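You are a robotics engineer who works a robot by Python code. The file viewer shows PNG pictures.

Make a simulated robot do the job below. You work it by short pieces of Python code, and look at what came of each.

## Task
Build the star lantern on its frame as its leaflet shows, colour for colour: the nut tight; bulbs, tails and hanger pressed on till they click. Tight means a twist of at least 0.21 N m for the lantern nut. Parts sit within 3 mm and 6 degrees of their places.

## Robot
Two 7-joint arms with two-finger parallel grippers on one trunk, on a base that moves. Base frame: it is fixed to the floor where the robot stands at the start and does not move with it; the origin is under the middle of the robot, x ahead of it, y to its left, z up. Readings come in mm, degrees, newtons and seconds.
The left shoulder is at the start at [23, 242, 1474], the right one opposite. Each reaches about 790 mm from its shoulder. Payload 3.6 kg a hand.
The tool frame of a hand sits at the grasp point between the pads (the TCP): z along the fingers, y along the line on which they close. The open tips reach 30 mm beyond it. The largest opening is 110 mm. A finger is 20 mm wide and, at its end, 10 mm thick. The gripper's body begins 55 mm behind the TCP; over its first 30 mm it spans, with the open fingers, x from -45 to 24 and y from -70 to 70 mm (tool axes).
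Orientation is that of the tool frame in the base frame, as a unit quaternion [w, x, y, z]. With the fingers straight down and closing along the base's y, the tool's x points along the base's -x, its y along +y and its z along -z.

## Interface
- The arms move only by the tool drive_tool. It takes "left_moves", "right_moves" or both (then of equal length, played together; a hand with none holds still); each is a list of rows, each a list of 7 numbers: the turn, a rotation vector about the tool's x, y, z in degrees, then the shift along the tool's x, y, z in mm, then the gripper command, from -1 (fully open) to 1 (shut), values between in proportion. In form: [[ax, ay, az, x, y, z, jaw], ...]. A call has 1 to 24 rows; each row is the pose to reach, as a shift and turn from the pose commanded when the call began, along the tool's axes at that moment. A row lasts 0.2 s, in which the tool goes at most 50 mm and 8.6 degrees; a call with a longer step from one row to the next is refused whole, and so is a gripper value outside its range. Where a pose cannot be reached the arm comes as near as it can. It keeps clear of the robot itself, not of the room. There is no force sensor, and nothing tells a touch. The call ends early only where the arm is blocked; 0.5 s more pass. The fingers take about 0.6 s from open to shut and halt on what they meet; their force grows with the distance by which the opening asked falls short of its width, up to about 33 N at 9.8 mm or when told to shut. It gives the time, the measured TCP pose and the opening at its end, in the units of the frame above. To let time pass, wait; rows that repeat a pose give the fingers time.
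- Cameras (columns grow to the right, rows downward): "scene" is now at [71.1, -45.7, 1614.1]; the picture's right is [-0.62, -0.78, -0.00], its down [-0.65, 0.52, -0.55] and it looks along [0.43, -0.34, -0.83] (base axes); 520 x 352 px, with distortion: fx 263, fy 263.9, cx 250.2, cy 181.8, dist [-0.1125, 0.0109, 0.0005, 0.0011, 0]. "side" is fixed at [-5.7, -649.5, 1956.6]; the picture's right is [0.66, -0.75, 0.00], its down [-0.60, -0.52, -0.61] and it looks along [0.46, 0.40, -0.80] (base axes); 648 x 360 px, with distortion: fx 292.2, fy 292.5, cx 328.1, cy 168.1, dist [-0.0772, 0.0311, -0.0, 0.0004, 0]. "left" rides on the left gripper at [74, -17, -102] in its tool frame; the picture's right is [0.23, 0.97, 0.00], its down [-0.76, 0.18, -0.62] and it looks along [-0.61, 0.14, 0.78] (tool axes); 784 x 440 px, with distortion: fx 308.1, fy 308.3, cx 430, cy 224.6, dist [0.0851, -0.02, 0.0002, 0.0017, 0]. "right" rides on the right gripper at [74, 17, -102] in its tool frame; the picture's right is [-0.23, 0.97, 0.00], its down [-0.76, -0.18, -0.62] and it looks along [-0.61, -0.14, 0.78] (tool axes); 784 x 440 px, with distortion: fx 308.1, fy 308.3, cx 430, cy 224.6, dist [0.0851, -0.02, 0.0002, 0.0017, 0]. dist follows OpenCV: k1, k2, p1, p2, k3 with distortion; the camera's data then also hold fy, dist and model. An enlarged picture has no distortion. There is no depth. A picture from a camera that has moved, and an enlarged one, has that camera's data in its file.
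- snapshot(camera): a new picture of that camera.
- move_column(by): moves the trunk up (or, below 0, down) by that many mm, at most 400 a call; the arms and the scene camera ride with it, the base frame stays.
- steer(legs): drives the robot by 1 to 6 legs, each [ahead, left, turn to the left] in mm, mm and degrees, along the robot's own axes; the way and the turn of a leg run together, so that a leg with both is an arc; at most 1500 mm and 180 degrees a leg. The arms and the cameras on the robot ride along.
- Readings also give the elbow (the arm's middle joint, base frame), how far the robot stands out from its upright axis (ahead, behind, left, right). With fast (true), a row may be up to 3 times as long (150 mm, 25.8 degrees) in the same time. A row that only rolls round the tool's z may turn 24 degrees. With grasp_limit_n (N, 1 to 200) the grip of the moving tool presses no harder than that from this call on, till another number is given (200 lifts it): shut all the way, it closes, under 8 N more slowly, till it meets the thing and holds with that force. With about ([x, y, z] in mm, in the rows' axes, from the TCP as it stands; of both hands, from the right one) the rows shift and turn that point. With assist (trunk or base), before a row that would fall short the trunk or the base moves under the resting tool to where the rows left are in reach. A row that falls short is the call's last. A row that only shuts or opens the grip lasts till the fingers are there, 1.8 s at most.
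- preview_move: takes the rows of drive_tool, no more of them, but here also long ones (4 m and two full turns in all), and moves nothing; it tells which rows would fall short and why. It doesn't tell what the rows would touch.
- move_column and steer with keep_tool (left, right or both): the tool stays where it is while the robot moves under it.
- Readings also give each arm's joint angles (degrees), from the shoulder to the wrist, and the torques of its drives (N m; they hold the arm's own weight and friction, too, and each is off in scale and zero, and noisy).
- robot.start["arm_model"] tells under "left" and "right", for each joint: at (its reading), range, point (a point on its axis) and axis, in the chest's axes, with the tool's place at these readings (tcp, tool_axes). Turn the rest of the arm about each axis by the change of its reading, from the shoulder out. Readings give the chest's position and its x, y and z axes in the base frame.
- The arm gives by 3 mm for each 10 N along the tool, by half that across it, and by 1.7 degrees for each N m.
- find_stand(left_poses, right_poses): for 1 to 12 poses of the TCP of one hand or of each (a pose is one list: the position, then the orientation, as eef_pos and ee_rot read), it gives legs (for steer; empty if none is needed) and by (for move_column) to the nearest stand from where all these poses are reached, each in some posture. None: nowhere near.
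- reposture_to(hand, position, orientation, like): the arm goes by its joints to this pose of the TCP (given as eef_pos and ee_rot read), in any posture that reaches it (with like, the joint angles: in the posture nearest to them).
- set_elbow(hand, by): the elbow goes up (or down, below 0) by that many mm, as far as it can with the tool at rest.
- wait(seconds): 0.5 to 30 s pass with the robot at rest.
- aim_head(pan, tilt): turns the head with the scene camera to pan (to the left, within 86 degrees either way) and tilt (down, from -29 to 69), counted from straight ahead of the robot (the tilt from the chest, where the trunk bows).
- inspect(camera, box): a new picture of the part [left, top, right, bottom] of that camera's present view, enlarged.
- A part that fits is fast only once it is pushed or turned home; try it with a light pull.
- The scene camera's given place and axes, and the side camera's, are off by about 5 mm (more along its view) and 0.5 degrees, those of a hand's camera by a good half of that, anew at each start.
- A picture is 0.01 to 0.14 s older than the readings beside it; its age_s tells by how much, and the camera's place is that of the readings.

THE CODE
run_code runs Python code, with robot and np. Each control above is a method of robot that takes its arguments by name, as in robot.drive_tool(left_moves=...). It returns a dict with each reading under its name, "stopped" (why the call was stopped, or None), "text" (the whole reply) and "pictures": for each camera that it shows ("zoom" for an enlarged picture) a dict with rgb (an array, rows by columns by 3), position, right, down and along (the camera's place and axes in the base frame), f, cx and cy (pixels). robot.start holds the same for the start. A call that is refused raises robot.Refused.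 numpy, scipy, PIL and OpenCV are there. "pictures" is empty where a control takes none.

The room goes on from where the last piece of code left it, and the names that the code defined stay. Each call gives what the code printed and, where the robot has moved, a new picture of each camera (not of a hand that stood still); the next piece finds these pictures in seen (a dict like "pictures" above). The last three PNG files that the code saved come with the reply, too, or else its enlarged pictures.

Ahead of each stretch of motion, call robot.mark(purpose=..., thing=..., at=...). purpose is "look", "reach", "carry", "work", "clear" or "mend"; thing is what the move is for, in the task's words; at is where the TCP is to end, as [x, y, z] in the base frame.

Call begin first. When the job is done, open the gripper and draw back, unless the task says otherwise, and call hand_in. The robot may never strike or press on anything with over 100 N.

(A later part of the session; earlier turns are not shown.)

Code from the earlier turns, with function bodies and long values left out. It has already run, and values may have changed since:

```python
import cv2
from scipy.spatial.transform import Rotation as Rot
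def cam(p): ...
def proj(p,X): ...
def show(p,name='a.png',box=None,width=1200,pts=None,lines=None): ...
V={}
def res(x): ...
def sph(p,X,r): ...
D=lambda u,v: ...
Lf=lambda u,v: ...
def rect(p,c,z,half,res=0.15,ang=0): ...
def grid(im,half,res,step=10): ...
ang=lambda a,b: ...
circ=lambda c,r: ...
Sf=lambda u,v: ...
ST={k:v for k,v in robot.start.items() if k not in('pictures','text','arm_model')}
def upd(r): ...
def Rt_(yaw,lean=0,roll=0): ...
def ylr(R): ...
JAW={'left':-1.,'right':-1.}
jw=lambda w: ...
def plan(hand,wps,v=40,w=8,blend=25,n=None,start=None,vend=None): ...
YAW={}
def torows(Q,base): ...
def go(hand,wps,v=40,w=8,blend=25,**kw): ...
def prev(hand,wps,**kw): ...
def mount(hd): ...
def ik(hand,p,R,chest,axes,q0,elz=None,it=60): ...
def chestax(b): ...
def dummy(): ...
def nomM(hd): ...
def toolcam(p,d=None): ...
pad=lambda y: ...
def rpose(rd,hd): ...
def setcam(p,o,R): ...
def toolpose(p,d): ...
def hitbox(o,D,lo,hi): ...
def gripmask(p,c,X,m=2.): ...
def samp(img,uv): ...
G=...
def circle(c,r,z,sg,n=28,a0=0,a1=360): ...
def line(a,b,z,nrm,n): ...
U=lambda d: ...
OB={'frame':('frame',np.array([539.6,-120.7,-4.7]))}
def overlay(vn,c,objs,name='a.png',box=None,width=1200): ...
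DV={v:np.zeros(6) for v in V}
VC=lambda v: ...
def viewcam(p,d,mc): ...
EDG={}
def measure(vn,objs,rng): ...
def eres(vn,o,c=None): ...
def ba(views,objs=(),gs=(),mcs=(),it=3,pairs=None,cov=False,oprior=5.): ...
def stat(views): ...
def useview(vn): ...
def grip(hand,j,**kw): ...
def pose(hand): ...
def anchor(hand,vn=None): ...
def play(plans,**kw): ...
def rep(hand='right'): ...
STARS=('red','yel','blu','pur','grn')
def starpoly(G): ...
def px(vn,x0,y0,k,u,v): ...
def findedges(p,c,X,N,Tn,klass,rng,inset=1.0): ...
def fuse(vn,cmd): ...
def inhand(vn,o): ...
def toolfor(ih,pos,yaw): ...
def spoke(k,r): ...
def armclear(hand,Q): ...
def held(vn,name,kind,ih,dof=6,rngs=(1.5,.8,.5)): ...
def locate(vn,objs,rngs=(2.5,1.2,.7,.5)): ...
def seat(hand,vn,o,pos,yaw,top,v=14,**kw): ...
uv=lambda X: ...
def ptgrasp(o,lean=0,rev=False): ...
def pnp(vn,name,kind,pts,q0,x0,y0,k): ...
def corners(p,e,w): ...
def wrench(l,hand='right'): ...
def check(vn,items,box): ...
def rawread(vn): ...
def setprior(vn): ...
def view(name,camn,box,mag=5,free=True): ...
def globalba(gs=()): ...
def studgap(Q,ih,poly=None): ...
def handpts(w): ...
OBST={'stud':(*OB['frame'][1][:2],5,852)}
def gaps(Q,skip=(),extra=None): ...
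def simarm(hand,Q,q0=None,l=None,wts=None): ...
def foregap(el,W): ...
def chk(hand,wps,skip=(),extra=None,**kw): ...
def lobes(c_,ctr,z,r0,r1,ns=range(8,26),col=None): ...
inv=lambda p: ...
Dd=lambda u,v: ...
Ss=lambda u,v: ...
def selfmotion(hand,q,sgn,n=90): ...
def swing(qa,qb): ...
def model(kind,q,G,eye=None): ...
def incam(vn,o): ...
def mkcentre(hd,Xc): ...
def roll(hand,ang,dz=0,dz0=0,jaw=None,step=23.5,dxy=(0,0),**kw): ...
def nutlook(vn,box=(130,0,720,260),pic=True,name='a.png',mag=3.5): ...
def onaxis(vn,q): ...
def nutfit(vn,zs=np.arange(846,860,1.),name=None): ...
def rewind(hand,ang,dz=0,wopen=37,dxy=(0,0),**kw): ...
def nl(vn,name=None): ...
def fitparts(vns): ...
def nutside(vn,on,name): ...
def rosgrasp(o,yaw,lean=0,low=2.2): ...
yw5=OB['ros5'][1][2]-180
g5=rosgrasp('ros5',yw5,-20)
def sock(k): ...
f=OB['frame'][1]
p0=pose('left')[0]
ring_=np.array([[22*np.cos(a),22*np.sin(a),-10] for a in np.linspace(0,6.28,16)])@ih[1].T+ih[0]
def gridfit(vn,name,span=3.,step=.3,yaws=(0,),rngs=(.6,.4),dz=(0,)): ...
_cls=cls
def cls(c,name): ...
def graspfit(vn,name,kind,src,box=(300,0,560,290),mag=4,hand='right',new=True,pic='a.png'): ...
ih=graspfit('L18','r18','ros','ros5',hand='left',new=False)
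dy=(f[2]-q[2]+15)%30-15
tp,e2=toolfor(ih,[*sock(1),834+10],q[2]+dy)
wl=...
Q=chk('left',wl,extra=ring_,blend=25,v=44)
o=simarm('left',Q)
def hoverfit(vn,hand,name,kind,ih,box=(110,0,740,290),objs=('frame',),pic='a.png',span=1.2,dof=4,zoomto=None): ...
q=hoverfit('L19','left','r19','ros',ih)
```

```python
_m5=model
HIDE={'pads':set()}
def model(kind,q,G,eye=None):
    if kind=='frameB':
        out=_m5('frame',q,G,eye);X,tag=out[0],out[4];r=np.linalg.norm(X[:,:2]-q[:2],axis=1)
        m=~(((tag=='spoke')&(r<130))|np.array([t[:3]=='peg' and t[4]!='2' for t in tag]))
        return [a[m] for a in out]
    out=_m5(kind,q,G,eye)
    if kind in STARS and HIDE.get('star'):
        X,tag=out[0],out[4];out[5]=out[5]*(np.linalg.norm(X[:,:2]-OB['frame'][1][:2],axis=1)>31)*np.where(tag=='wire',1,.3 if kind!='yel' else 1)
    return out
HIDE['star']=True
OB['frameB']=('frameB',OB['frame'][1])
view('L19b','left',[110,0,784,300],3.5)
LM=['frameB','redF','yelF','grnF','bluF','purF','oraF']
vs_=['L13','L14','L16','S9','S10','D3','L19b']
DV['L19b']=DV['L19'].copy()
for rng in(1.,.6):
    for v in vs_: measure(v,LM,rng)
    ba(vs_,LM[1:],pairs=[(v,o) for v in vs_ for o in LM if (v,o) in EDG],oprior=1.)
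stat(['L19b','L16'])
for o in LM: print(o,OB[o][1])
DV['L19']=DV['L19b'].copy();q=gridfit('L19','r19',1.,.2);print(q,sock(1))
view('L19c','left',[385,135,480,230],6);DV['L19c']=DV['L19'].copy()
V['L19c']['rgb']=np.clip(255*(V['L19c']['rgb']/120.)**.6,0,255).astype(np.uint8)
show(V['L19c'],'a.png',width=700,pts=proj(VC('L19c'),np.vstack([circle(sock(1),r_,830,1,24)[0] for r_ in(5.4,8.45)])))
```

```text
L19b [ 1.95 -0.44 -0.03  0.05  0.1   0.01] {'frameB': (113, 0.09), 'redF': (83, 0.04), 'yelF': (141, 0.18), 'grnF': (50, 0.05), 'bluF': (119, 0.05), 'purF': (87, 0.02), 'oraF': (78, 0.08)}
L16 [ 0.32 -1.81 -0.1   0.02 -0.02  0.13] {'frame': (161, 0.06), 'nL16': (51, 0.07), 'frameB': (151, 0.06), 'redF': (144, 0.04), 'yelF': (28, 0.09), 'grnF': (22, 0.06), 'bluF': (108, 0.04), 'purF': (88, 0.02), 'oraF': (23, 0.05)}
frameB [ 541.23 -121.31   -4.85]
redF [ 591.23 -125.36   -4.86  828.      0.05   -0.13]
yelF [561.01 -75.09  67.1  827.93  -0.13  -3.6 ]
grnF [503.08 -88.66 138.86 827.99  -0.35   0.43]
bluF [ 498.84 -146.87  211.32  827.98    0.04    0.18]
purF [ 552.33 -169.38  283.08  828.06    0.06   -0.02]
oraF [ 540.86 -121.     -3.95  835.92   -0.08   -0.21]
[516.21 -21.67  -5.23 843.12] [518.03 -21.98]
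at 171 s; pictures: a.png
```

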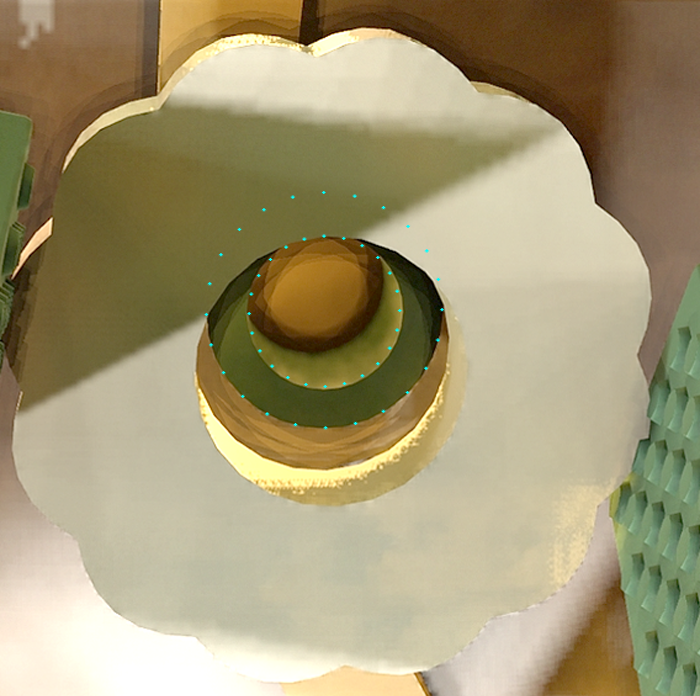

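```python
import inspect as _ins
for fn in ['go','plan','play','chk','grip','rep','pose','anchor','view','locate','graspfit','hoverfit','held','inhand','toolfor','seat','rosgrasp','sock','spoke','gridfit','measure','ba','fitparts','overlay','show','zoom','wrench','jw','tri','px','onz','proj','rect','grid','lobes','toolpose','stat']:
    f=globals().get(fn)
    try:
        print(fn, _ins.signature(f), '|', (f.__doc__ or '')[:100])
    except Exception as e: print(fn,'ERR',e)
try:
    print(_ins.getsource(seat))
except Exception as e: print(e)
print(OB.keys()); print(OBST); print(YAW)
rep('left'); rep('right')
```

```text
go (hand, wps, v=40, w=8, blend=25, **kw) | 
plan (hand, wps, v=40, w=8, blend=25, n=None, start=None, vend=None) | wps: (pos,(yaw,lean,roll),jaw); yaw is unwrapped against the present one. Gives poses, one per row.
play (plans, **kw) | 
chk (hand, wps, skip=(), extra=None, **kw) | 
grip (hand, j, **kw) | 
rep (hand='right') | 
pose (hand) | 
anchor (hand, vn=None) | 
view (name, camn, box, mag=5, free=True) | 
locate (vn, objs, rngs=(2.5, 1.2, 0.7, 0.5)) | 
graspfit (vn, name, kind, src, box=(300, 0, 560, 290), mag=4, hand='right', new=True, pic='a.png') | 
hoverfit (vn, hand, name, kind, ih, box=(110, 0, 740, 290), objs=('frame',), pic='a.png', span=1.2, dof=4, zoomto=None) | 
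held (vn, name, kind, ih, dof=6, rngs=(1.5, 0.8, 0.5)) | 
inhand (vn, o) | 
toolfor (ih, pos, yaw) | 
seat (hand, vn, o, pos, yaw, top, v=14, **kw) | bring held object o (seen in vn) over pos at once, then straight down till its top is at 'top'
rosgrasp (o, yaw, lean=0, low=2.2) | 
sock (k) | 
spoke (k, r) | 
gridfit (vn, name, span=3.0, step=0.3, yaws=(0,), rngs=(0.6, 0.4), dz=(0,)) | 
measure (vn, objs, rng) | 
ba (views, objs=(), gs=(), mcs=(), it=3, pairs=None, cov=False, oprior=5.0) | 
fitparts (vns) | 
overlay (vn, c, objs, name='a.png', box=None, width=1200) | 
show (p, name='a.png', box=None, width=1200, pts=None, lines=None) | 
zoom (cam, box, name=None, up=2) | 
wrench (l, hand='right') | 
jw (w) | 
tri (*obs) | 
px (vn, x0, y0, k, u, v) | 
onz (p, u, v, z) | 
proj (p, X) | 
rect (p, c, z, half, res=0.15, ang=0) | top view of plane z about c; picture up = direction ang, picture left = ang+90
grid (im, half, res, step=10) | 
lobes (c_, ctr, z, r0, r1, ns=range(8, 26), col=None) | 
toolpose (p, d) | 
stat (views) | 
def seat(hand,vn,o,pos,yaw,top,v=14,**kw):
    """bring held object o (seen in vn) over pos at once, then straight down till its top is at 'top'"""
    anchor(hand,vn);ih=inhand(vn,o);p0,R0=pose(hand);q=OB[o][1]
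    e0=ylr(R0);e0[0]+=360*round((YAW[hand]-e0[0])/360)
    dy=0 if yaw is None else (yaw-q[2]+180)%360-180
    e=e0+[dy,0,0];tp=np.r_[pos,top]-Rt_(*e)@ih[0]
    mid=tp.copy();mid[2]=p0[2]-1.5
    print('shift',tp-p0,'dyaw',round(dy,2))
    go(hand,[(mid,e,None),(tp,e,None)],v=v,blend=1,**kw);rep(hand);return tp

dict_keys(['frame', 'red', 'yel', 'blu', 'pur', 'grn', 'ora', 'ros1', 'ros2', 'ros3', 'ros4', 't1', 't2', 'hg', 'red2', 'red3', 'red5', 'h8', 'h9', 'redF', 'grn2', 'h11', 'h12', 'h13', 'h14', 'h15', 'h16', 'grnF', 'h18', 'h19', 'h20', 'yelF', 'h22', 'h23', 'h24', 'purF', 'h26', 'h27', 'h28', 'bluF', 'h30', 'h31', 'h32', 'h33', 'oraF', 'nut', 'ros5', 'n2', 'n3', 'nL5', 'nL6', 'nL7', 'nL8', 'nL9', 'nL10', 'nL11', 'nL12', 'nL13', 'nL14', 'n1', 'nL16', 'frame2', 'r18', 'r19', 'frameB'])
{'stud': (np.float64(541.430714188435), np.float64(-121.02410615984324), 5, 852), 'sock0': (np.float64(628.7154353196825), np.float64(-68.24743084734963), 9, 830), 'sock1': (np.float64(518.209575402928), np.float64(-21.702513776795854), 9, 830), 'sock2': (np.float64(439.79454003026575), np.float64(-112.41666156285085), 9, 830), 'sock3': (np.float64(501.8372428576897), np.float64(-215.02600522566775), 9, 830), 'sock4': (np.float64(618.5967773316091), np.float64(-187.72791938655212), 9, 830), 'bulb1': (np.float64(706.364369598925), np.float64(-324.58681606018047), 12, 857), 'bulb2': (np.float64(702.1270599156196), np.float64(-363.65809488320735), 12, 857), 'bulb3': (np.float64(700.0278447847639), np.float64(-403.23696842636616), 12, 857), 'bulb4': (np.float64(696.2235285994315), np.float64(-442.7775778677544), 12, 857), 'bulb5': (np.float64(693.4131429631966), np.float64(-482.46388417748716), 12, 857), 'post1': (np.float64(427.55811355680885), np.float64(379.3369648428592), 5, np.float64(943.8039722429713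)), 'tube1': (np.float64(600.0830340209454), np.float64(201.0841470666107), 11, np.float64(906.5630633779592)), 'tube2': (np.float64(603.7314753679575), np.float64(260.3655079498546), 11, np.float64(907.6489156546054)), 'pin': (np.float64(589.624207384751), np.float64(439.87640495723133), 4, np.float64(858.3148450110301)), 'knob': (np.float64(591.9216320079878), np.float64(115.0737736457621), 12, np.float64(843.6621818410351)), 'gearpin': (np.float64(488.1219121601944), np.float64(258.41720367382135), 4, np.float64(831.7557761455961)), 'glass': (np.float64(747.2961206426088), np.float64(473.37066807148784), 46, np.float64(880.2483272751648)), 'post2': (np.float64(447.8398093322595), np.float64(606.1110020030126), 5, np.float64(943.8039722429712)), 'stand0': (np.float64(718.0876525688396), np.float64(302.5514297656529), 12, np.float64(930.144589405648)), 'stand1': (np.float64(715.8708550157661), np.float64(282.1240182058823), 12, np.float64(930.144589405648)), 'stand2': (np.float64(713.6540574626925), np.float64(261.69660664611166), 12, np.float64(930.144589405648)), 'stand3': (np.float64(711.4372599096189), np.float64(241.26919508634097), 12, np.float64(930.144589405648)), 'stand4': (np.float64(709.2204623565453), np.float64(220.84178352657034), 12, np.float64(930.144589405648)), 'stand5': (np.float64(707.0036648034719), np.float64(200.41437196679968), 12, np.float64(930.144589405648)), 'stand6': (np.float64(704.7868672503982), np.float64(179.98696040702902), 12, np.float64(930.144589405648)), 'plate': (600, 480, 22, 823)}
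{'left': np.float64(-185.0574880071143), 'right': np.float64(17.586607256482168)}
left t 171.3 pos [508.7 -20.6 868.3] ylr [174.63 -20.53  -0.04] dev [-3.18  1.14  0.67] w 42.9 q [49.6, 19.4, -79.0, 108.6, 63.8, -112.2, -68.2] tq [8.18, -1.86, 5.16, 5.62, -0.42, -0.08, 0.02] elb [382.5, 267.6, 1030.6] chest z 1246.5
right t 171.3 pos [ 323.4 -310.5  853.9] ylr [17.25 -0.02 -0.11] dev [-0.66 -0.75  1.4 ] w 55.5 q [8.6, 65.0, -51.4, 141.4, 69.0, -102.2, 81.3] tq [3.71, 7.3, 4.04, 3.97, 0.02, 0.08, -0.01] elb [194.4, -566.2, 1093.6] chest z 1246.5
at 171 s; pictures: none, as the robot has not moved
```

```python
import types
names=[k for k,v in globals().items() if isinstance(v,types.FunctionType)]
robot.mark(purpose='carry',thing='white rosette onto socket',at=[510.5,-20.9,851.0])
w0=wrench(ST,'left')[0]
tp=seat('left','L19','r19',sock(1),-4.85,837.0)
print(w0,wrench(ST,'left')[0])
ih=inhand('L19','r19')
q=hoverfit('L20','left','r20','ros',ih,objs=LM)
print(sock(1))
```

```text
shift [ 1.82 -0.35 -6.12] dyaw 0.38
left t 172.0 pos [510.9 -20.6 860.1] ylr [175.19 -20.41  -0.17] dev [-1.12  1.07 -1.2 ] w 42.9 q [49.3, 19.0, -79.2, 107.3, 62.7, -111.0, -68.6] tq [8.34, -1.4, 5.0, 6.59, -0.41, -0.09, 0.06] elb [378.3, 266.3, 1029.3] chest z 1246.2
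[-0.07  0.45 -0.02] [-0.02  0.43 -0.06]
L20 [ 1.87 -1.22  1.11 -0.01 -0.05 -0.01] {'frameB': (53, 0.11), 'redF': (85, 0.04), 'yelF': (115, 0.13), 'grnF': (40, 0.06), 'bluF': (90, 0.04), 'purF': (54, 0.03), 'oraF': (73, 0.08)}
by grasp [517.79 -22.65  -4.75 836.56]
fit [517.68 -22.69  -4.78 836.32] in hand [-3.01 -0.14 25.06] 83 0.06
[518.03 -21.98]
at 172 s; pictures: scene, left, side, a.png
```

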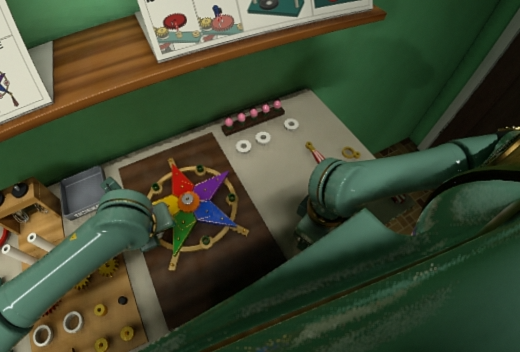

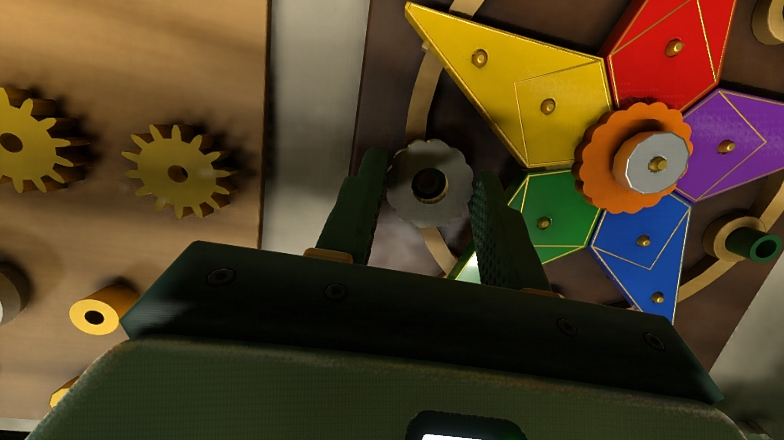

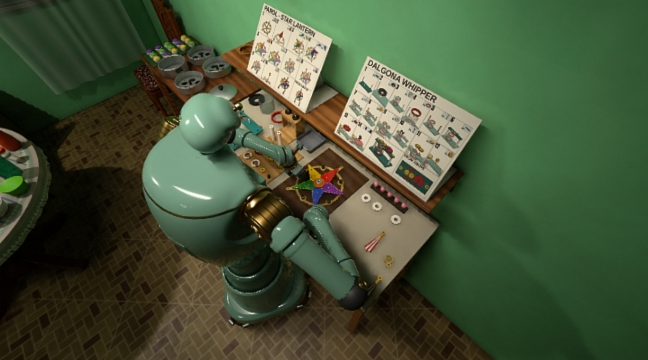

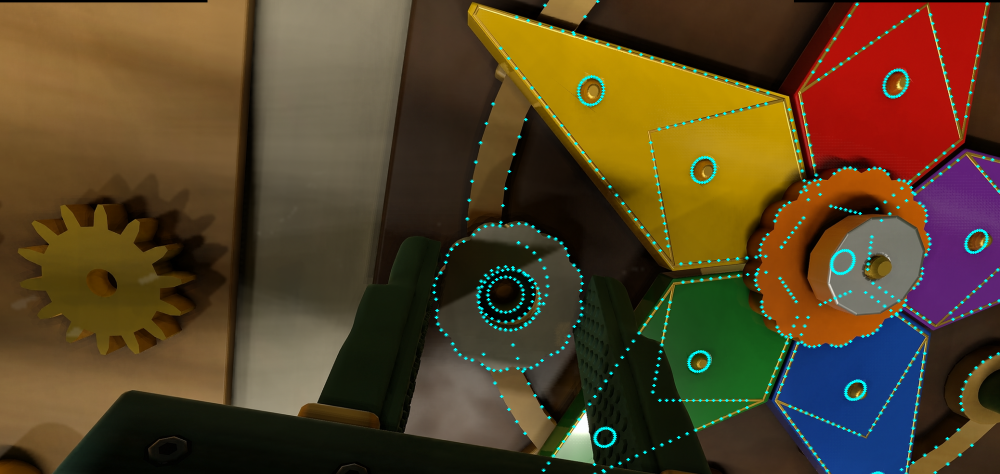

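```python
robot.mark(purpose='carry',thing='white rosette onto socket',at=[512.5,-21.2,851.5])
ih=inhand('L20','r20')
tp=seat('left','L20','r20',sock(1),-4.85,826.6)
print(wrench(ST,'left')[0])
q=hoverfit('L21','left','r21','ros',ih,objs=LM)
print(sock(1))
```

```text
shift [ 0.35  0.72 -9.72] dyaw -0.07
left t 173.2 pos [510.3 -20.7 850.6] ylr [175.19 -20.41  -0.17] dev [-1.83  0.93 -0.54] w 42.9 q [48.7, 18.9, -79.8, 105.7, 60.8, -108.7, -70.0] tq [8.5, -2.36, 5.02, 6.02, -0.31, -0.11, 0.08] elb [373.9, 268.0, 1027.0] chest z 1246.3
[ 0.07  0.3  -0.08]
L21 [ 2.33 -0.89  0.52 -0.01  0.02  0.01] {'frameB': (73, 0.14), 'redF': (73, 0.05), 'yelF': (113, 0.12), 'grnF': (46, 0.08), 'bluF': (84, 0.05), 'purF': (15, 0.02), 'oraF': (80, 0.08)}
by grasp [518.37 -22.31  -4.7  826.07]
fit [518.46 -22.26  -4.78 826.13] in hand [-2.91 -0.2  25.04] 75 0.08
[518.03 -21.98]
at 173 s; pictures: scene, left, side, a.png
```

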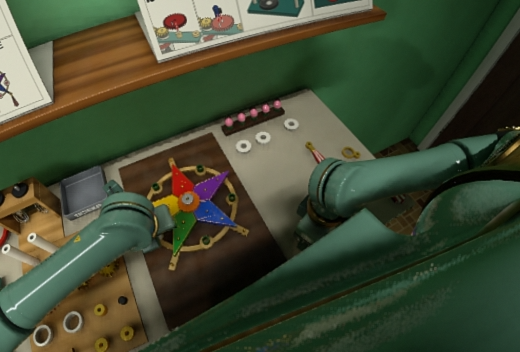

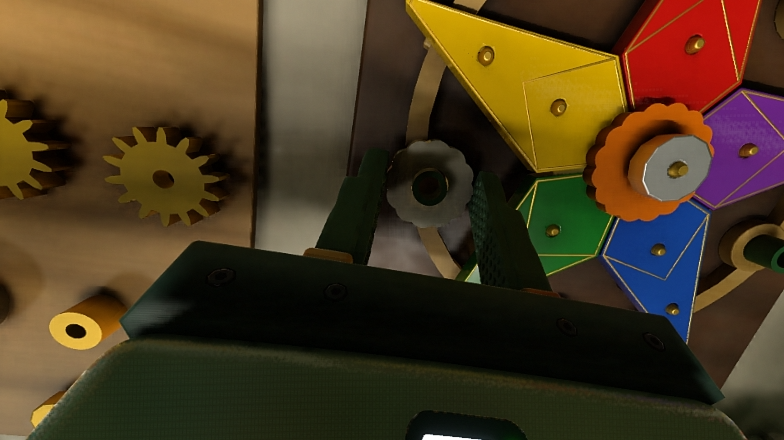

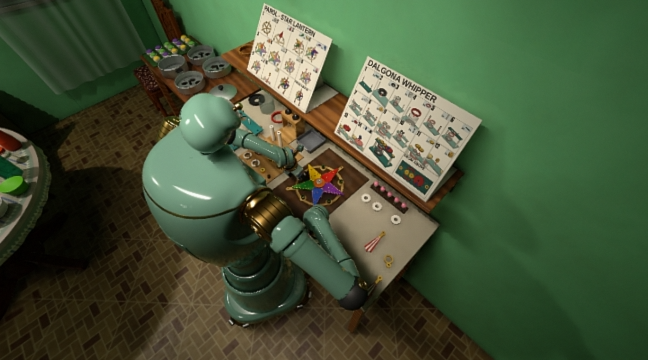

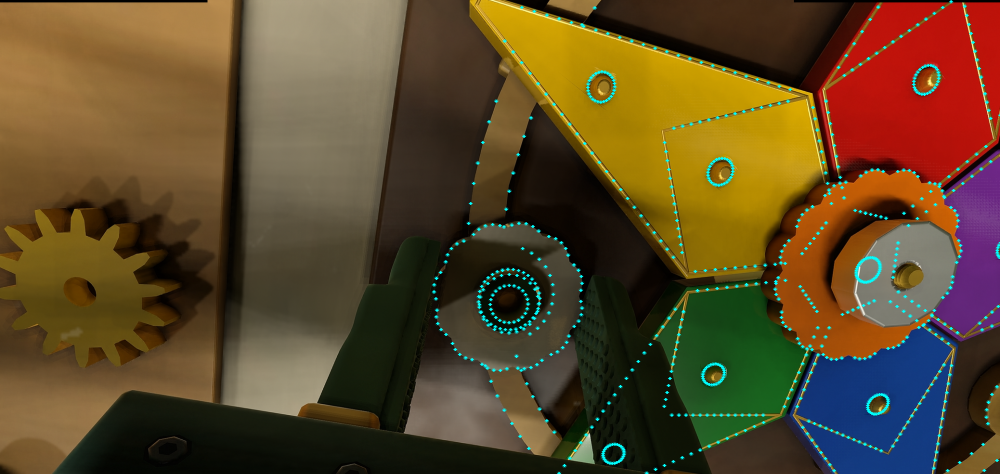

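```python
view('Rr1','right',[250,0,650,290],3.5)
OB['ros4b']=('ros',OB['ros4'][1].copy())
print(OB['ros4'], G)
q=gridfit('Rr1','ros4b',5,.3,yaws=(-6,-3,0,3,6));print(q);stat(['Rr1'])
overlay('Rr1',VC('Rr1'),['ros4b'],'a.png',width=800)
pL,_=pose('left');print(pL)
Q=chk('left',[(pL+[-8,0,45],(-185,-20,0),None),((440,130,965),(-185,-8,0),None),((330,290,985),(-185,0,0),None)],skip=('sock1',))
```

```text
('ros', array([ 323.84, -309.93,  -12.41])) {'zf': np.float64(815.8420933761391), 'zs': np.float64(830.0347578675214), 'hw': np.float64(6.972233173261892), 'Ro': np.float64(113.03996921391), 'Ri': np.float64(102.49321123165429), 'Rs': np.float64(101.97868473741003), 'rso': np.float64(8.43821941952168), 'rsi': np.float64(5.389436569878957), 'rpad': np.float64(14.919593080766296), 'Lend': np.float64(155.9621382865228), 'zp': np.float64(812.0), 'rh': np.float64(3.456544828384141), 'dh': 40.0, 'zo': np.float64(808.0184284055557), 'zr': np.float64(810.075283074976), 'rr': np.float64(8.94041642409907), 'zt': np.float64(810.1960722826979), 'r1': np.float64(49.98363664847062), 'r2': np.float64(89.98161678160639), 'r3': np.float64(145.97545635056332), 'rp': np.float64(2.8983502246934894), 'reye': np.float64(3.3111162166776644), 's0': np.float64(-36.92786969240389), 'w0': np.float64(8.441905166286839), 's1': np.float64(-9.440958273000371), 'w1': np.float64(28.32003032239824), 's2': 78.0, 'w2': 0.8, 'a0': np.float64(-35.42588884478966), 'b0': np.float64(8.069044109442277), 'a1': np.float64(-8.727821650067494), 'b1': np.float64(26.980887848563572), 'a2': 76.0, 'b2': np.float64(1.2004824152228937), 'av': np.float64(20.05938443102284), 'zw': np.float64(0.047973854311866605), 'Rd': np.float64(26.897116756711604), 'pd': np.float64(5.542582142884284), 'Rr': np.float64(21.99062322054749),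 'pr': np.float64(6.978812493868393), 'an': np.float64(13.298455543478326), 'rn': np.float64(3.237088920821468), 'zn': 812.0}
[ 323.46 -309.92  -12.36]
Rr1 [0. 0. 0. 0. 0. 0.] {'ros4b': (89, 0.03)}
[512.13 -21.63 851.14]
rows 13 left hand would fall short: row 8, 9, 10, 11, 12, 13 (row 8: joint 4 at its end (1 is at the shoulder); short by 5.0 mm and 0.0 degrees; the last pose is in reach with the trunk moved by 100.0 mm; with assist the robot looks for a place from which the rows are in reach) | shelf 106.8 {} | end q [  42.  100.  -62.  152.   96.  -85. -103.] elbow [ 162.  504. 1274.] low elbow 1029 limit margin [108.  42.  68.  -8.  63.  39.  69.]
at 173 s; pictures: scene, side, a.png
```

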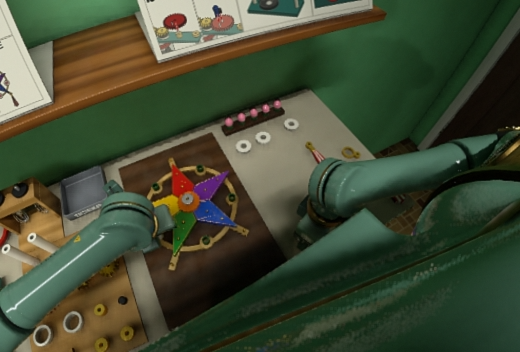

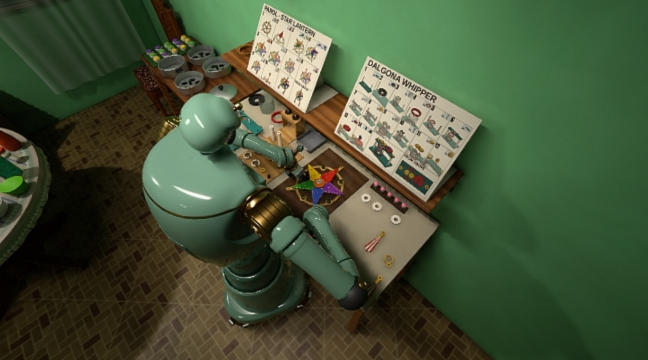

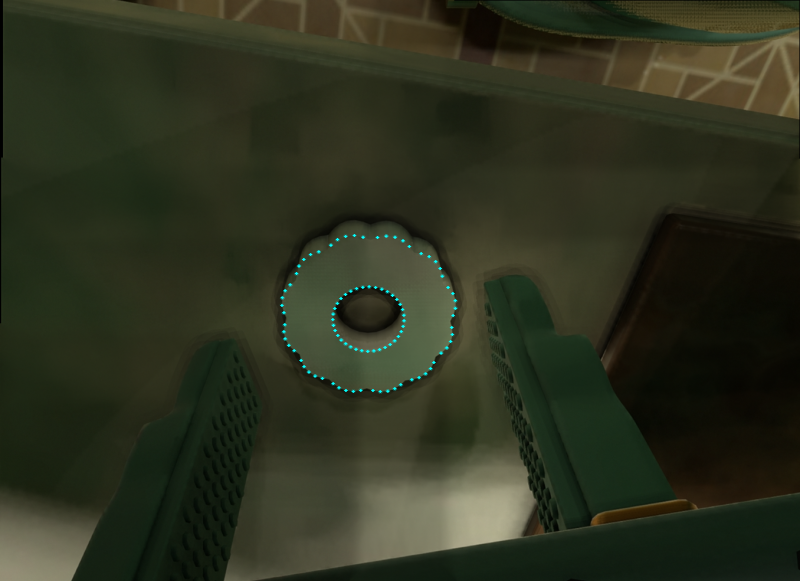

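```python
for tgt,ln in [((440,240,905),-8),((430,260,910),0),((420,270,905),0)]:
    Q=chk('left',[(pL+[-6,0,42],(-185,-20,0),None),(tgt,(-185,ln,0),None)],skip=('sock1',))
dummy()
```

```text
rows 10 every row is in reach | shelf 107.1 {} | end q [ 42.  71. -66. 133.  81. -93. -95.] elbow [ 254.  478. 1148.] low elbow 1029 limit margin [108.  42.  68.  11.  83.  46.  77.]
rows 11 every row is in reach | shelf 106.4 {} | end q [ 44.  72. -64. 130.  93. -98. -99.] elbow [ 252.  481. 1157.] low elbow 1029 limit margin [110.  42.  68.  13.  71.  46.  73.]
rows 11 every row is in reach | shelf 106.7 {} | end q [  42.   75.  -64.  131.   91.  -94. -101.] elbow [ 241.  486. 1165.] low elbow 1029 limit margin [108.  42.  68.  12.  73.  46.  71.]
at 173 s; pictures: scene, side, z.png
```

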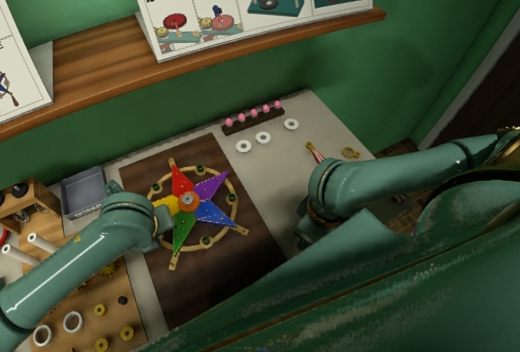

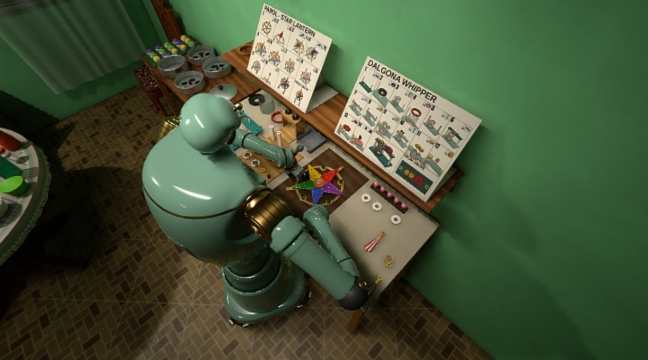

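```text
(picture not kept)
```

```python
robot.mark(purpose='clear',thing='white rosette',at=[440,240,905])
grip('left',jw(54))
go('left',[(pL+[-6,0,42],(-185,-20,0),None),((440,240,905),(-185,-8,0),None)]);rep('left')
anchor('right','Rr1')
tg=rosgrasp('ros4b',17.64)
robot.mark(purpose='reach',thing='white rosette',at=[float(x) for x in tg])
go('right',[(tg,(17.64,0,0),None)],v=20);rep('right')
grip('right',1,grasp_limit_n=14);rep('right')
ih=graspfit('Rr2','r4g','ros','ros4b')
```

```text
left t 176.4 pos [439.5 242.1 903.7] ylr [174.73  -8.28   0.19] dev [-0.5  2.1 -1.3] w 53.4 q [42.5, 71.0, -66.7, 132.9, 79.4, -91.0, -96.0] tq [5.72, 6.09, 5.07, 4.03, 0.0, -0.11, 0.12] elb [247.6, 479.4, 1153.8] chest z 1247.4
right t 177.5 pos [ 323.1 -311.4  832.9] ylr [17.14 -0.02 -0.11] dev [-0.36 -1.48  0.7 ] w 55.5 q [7.0, 63.1, -52.4, 137.3, 64.7, -98.8, 78.1] tq [3.53, 6.59, 3.66, 4.49, 0.04, -0.04, 0.06] elb [189.9, -560.8, 1084.9] chest z 1247.4
right t 178.7 pos [ 323.3 -311.   832.9] ylr [17.83 -0.02 -0.11] dev [-0.16 -1.08  0.7 ] w 42.8 q [7.2, 63.0, -52.5, 137.3, 65.0, -99.0, 77.8] tq [3.93, 7.01, 3.81, 4.32, 0.05, 0.09, -0.03] elb [191.9, -556.9, 1086.1] chest z 1247.4
held at [ 324.49 -310.48  -12.35] was [ 323.46 -309.92  -12.36] in hand [-0.35  0.13 21.37]
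Rr2 [0. 0. 0. 0. 0. 0.] {'r4g': (78, 0.03)}
at 179 s; pictures: scene, right, left, side, a.png
```

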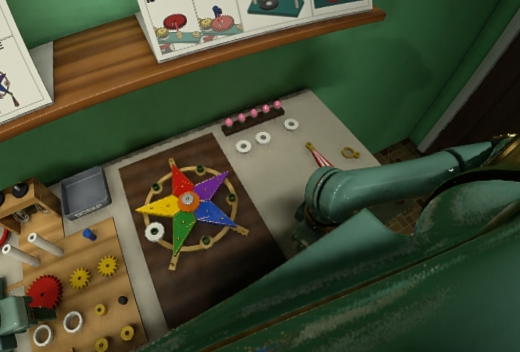

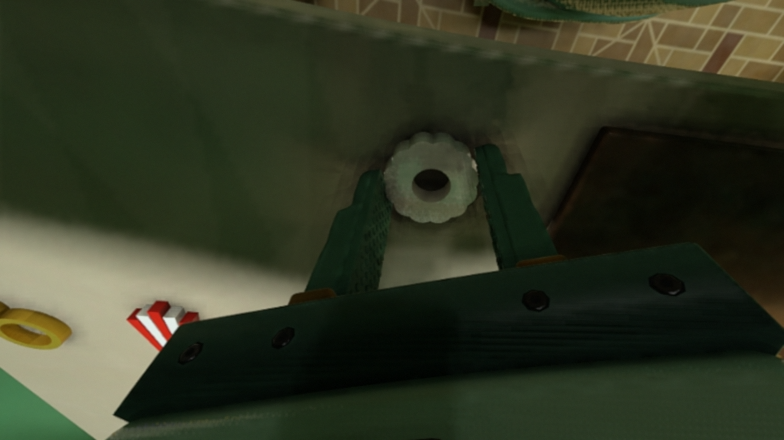

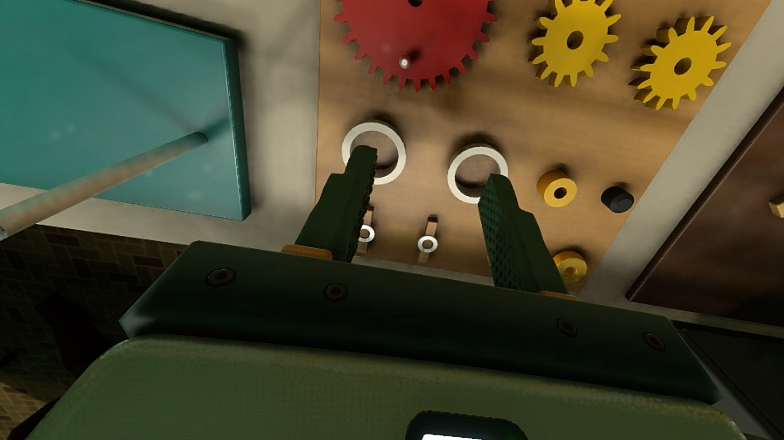

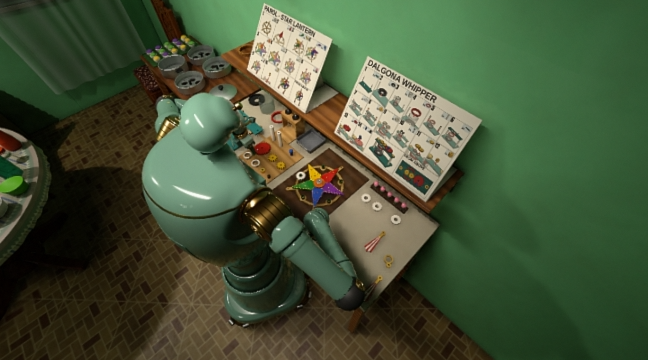

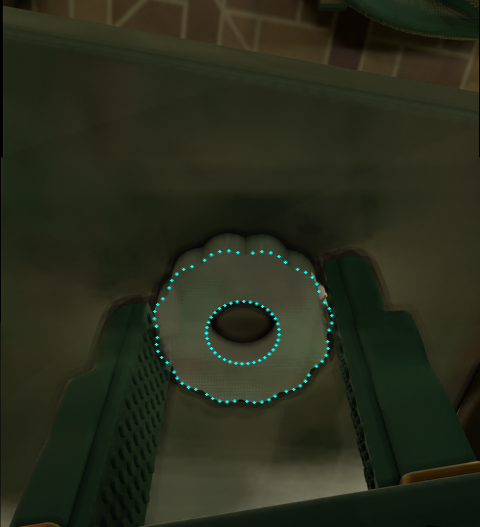

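```python
anchor('right','Rr2');ihR=ih
tp,e=toolfor(ihR,np.r_[sock(2),843.5],-4.85);print(tp,e)
p0,_=pose('right')
wps=[(p0+[4,2,18],(17.7,0,0),None),((385,-240,878),(21,0,0),None),(tp+[0,0,16],e,None),(tp,e,None)]
Q=chk('right',wps,skip=('sock2',),blend=15);dummy()
```

```text
[ 439.32 -112.9   864.87] [25.29 -0.02 -0.12]
rows 9 every row is in reach | shelf 102.0 {} | end q [  38.   21.  -65.  114.   89. -134.   97.] elbow [ 338. -378.  998.] low elbow 998 limit margin [75. 44. 81.  5. 70. 28. 70.]
at 179 s; pictures: scene, side, z.png
```

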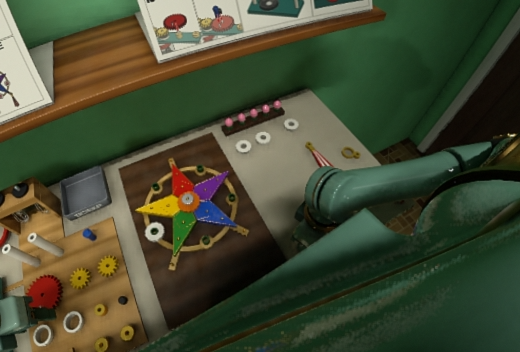

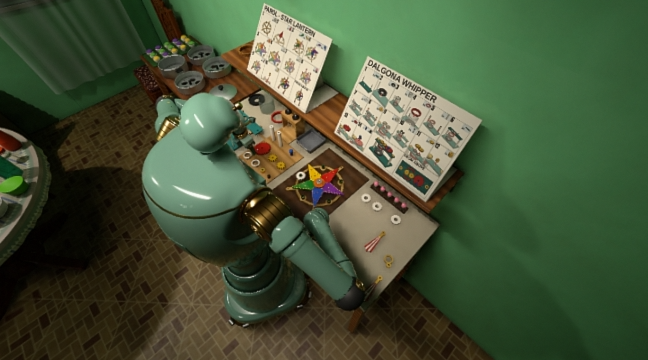

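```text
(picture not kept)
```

```python
robot.mark(purpose='carry',thing='white rosette onto socket',at=[float(x) for x in tp-[0,0,17]])
play({'right':Q});rep('right')
q=hoverfit('Rr3','right','r4h','ros',ihR,objs=LM);print(sock(2))
```

```text
right t 181.0 pos [ 437.3 -112.5  863.8] ylr [24.96  0.05  0.22] dev [-2.02  0.4  -1.07] w 42.8 q [36.8, 20.6, -64.4, 113.9, 88.7, -134.7, 97.5] tq [9.66, -0.95, 5.0, 4.5, 0.01, 0.08, 0.01] elb [335.7, -379.8, 996.6] chest z 1247.3
Rr3 [-0.21 -0.59 -0.45  0.08 -0.02  0.03] {'frameB': (146, 0.11), 'grnF': (37, 0.04), 'bluF': (66, 0.07)}
by grasp [ 438.   -112.22   -5.14  842.03]
fit [ 437.82 -112.26   -5.24  842.33] in hand [-0.17  0.17 21.08] 86 0.03
[ 439.6  -112.68]
at 181 s; pictures: scene, right, side, a.png
```

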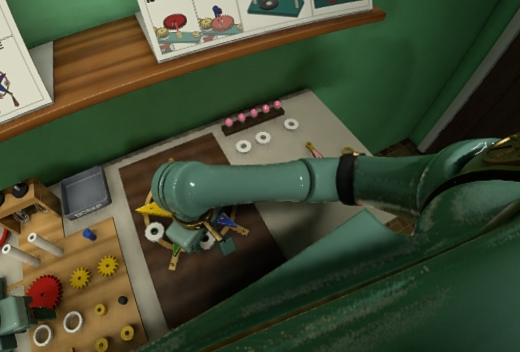

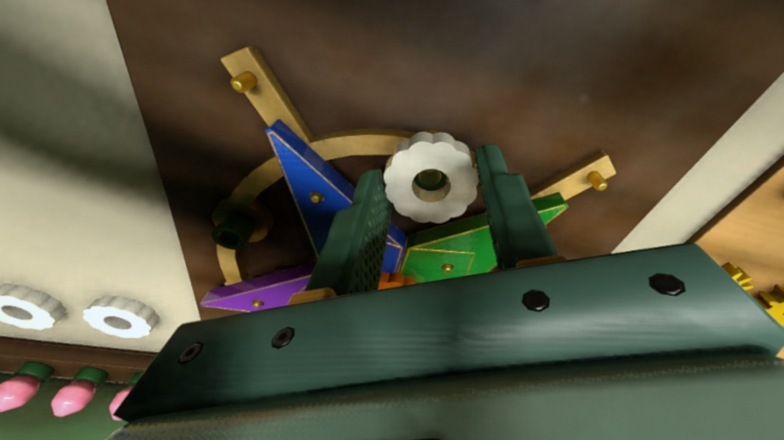

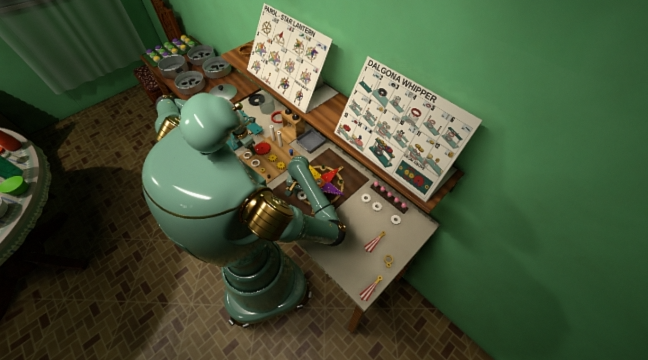

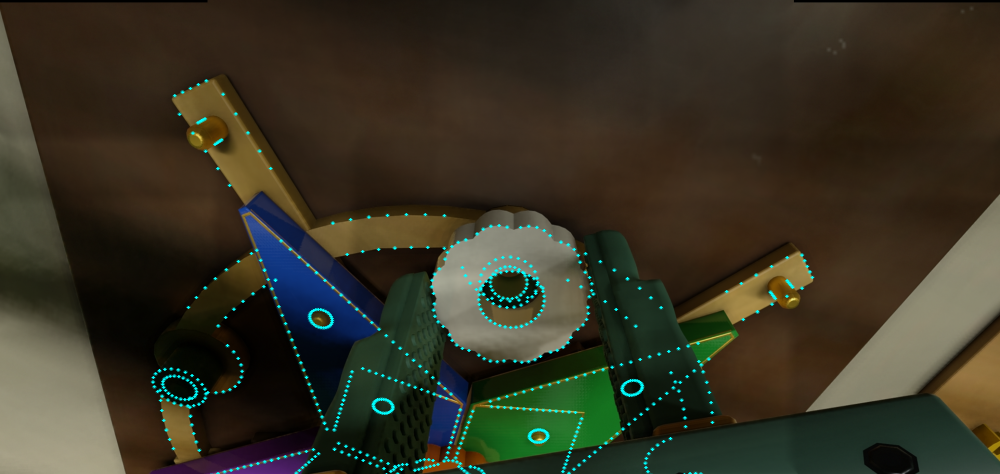

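```python
ihR=inhand('Rr3','r4h')
w0=wrench(ST,'right')[0]
tp=seat('right','Rr3','r4h',sock(2),-4.85,837.0)
print(w0,wrench(ST,'right')[0])
q=hoverfit('Rr4','right','r4i','ros',ihR,objs=LM);print(sock(2))
```

```text
shift [ 1.78 -0.42 -5.33] dyaw 0.39
right t 181.6 pos [ 440.7 -112.7  859.1] ylr [25.41 -0.36 -0.04] dev [1.17 0.3  1.02] w 42.8 q [36.8, 20.4, -64.3, 112.7, 88.3, -134.3, 96.1] tq [9.76, -1.6, 5.16, 3.92, -0.16, -0.03, -0.02] elb [332.7, -377.2, 994.6] chest z 1247.2
[-0.1  -0.07  0.01] [-0.   -0.24 -0.02]
Rr4 [-0.78 -1.2   0.16  0.   -0.04  0.04] {'frameB': (143, 0.1), 'grnF': (33, 0.05), 'bluF': (65, 0.04)}
by grasp [ 440.03 -112.88   -4.74  838.52]
fit [ 440.17 -112.86   -4.68  838.27] in hand [-0.3   0.13 21.33] 86 0.03
[ 439.6  -112.68]
at 182 s; pictures: scene, right, side, a.png
```

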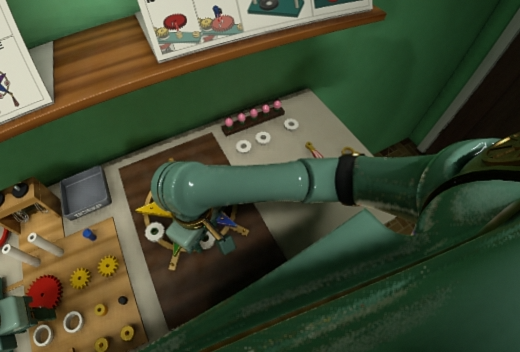

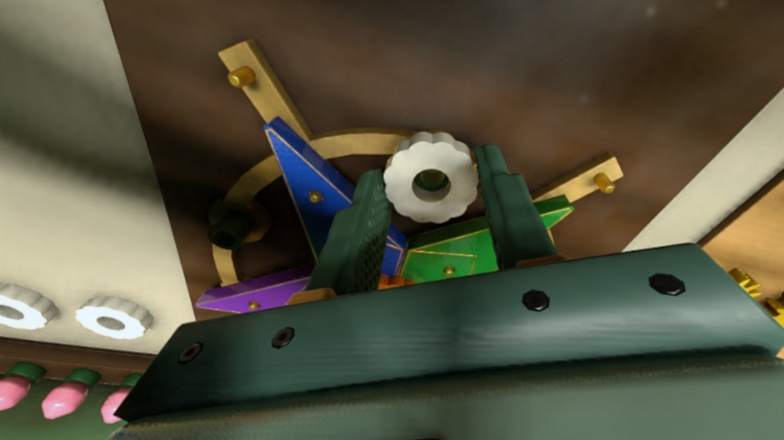

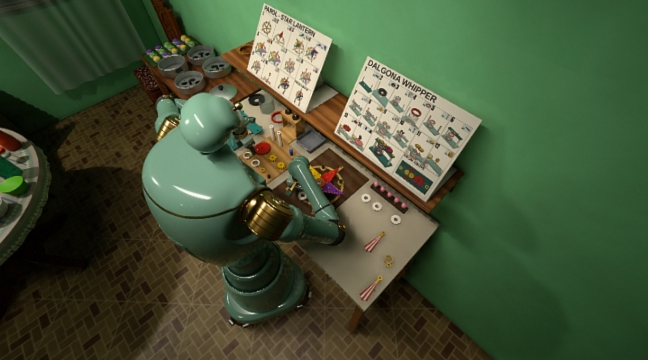

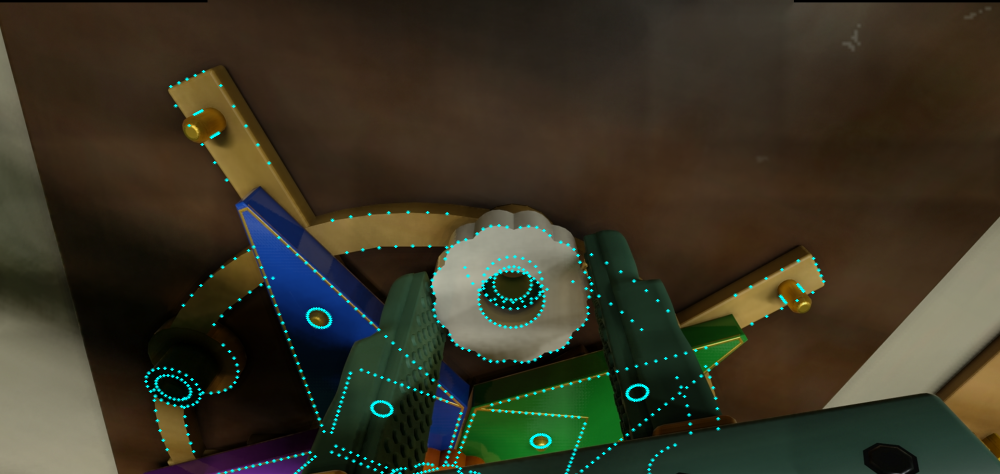

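```python
ihR=inhand('Rr4','r4i')
tp=seat('right','Rr4','r4i',sock(2),-4.85,826.3)
print(wrench(ST,'right')[0])
q=hoverfit('Rr5','right','r4j','ros',ihR,objs=LM);print(sock(2))
```

```text
shift [ -0.57   0.19 -11.97] dyaw -0.17
right t 182.4 pos [ 438.5 -112.7  847.7] ylr [25.4  -0.39 -0.15] dev [-0.98  0.16  0.07] w 42.8 q [35.3, 20.2, -64.1, 111.3, 84.9, -131.9, 93.2] tq [10.29, -1.28, 4.46, 4.21, -0.08, 0.06, 0.01] elb [326.2, -376.1, 989.7] chest z 1247.3
[-0.07 -0.19  0.01]
Rr5 [ 0.42 -0.23  0.7   0.13 -0.01  0.  ] {'frameB': (159, 0.09), 'grnF': (16, 0.09), 'bluF': (55, 0.06)}
by grasp [ 439.47 -112.75   -4.71  826.32]
fit [ 439.34 -112.83   -4.76  826.52] in hand [-0.15  0.11 21.13] 70 0.03
[ 439.6  -112.68]
at 182 s; pictures: scene, right, side, a.png
```

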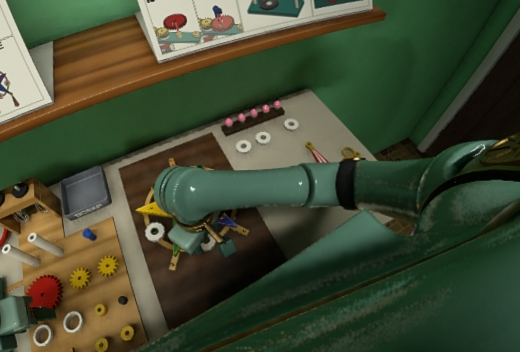

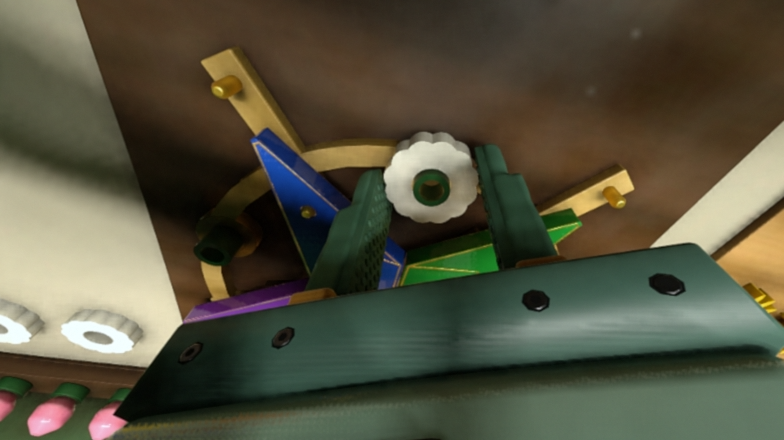

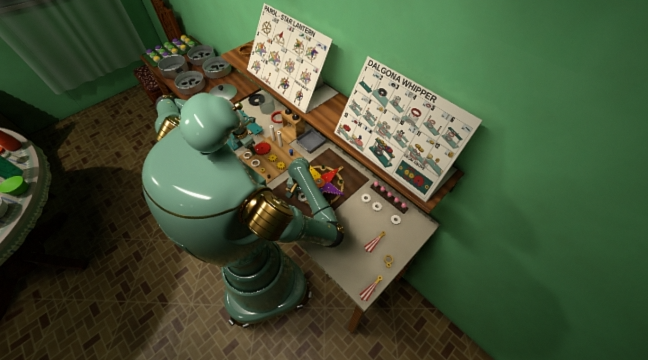

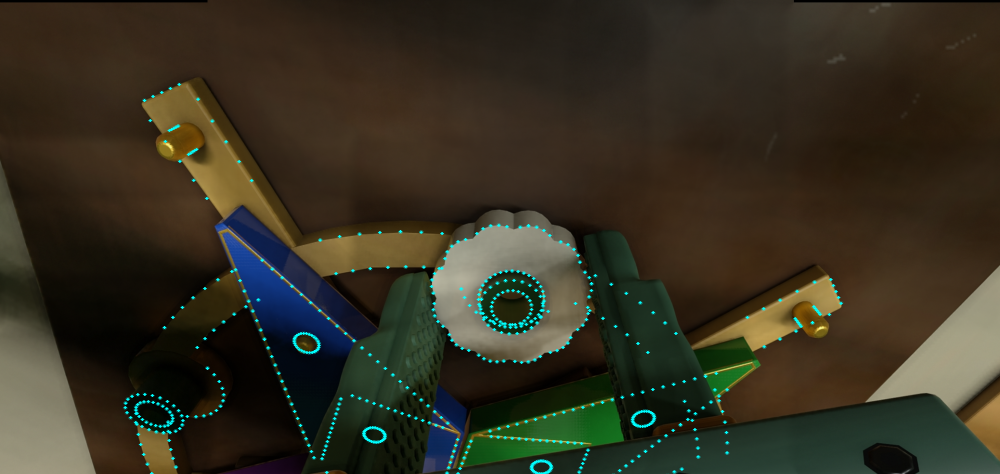

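```python
view('Rb0','right',[0,290,190,440],6);DV['Rb0'][:]=DV['Rr5']
show(V['Rb0'],'a.png',width=1000)
view('Sb0','scene',[210,85,310,165],6);show(V['Sb0'],'b.png',width=900)
p0,_=pose('right')
y1=OB['ros1'][1][2]+60
tg=rosgrasp('ros1',y1);print(tg,y1)
wps=[(p0+[0,0,28],(25.3,0,0),None),((535,-230,878),(38,0,0),jw(56)),(tg+[0,0,38],(y1,0,0),None),(tg+[0,0,20],(y1,0,0),None)]
JAW0=JAW['right'];JAW['right']=jw(54)
Q=chk('right',wps,skip=('sock2',),blend=20);JAW['right']=JAW0
```

```text
[ 631.96 -327.15  832.2 ] 51.1911332643333
rows 11 every row is in reach | shelf 16.2 {} | end q [  45.   30.  -39.   76.   83. -115.   12.] elbow [ 361. -429. 1042.] low elbow 995 limit margin [103.  44.  83.  29.  71.  28.  75.]
at 182 s; pictures: scene, side, a.png, b.png
```

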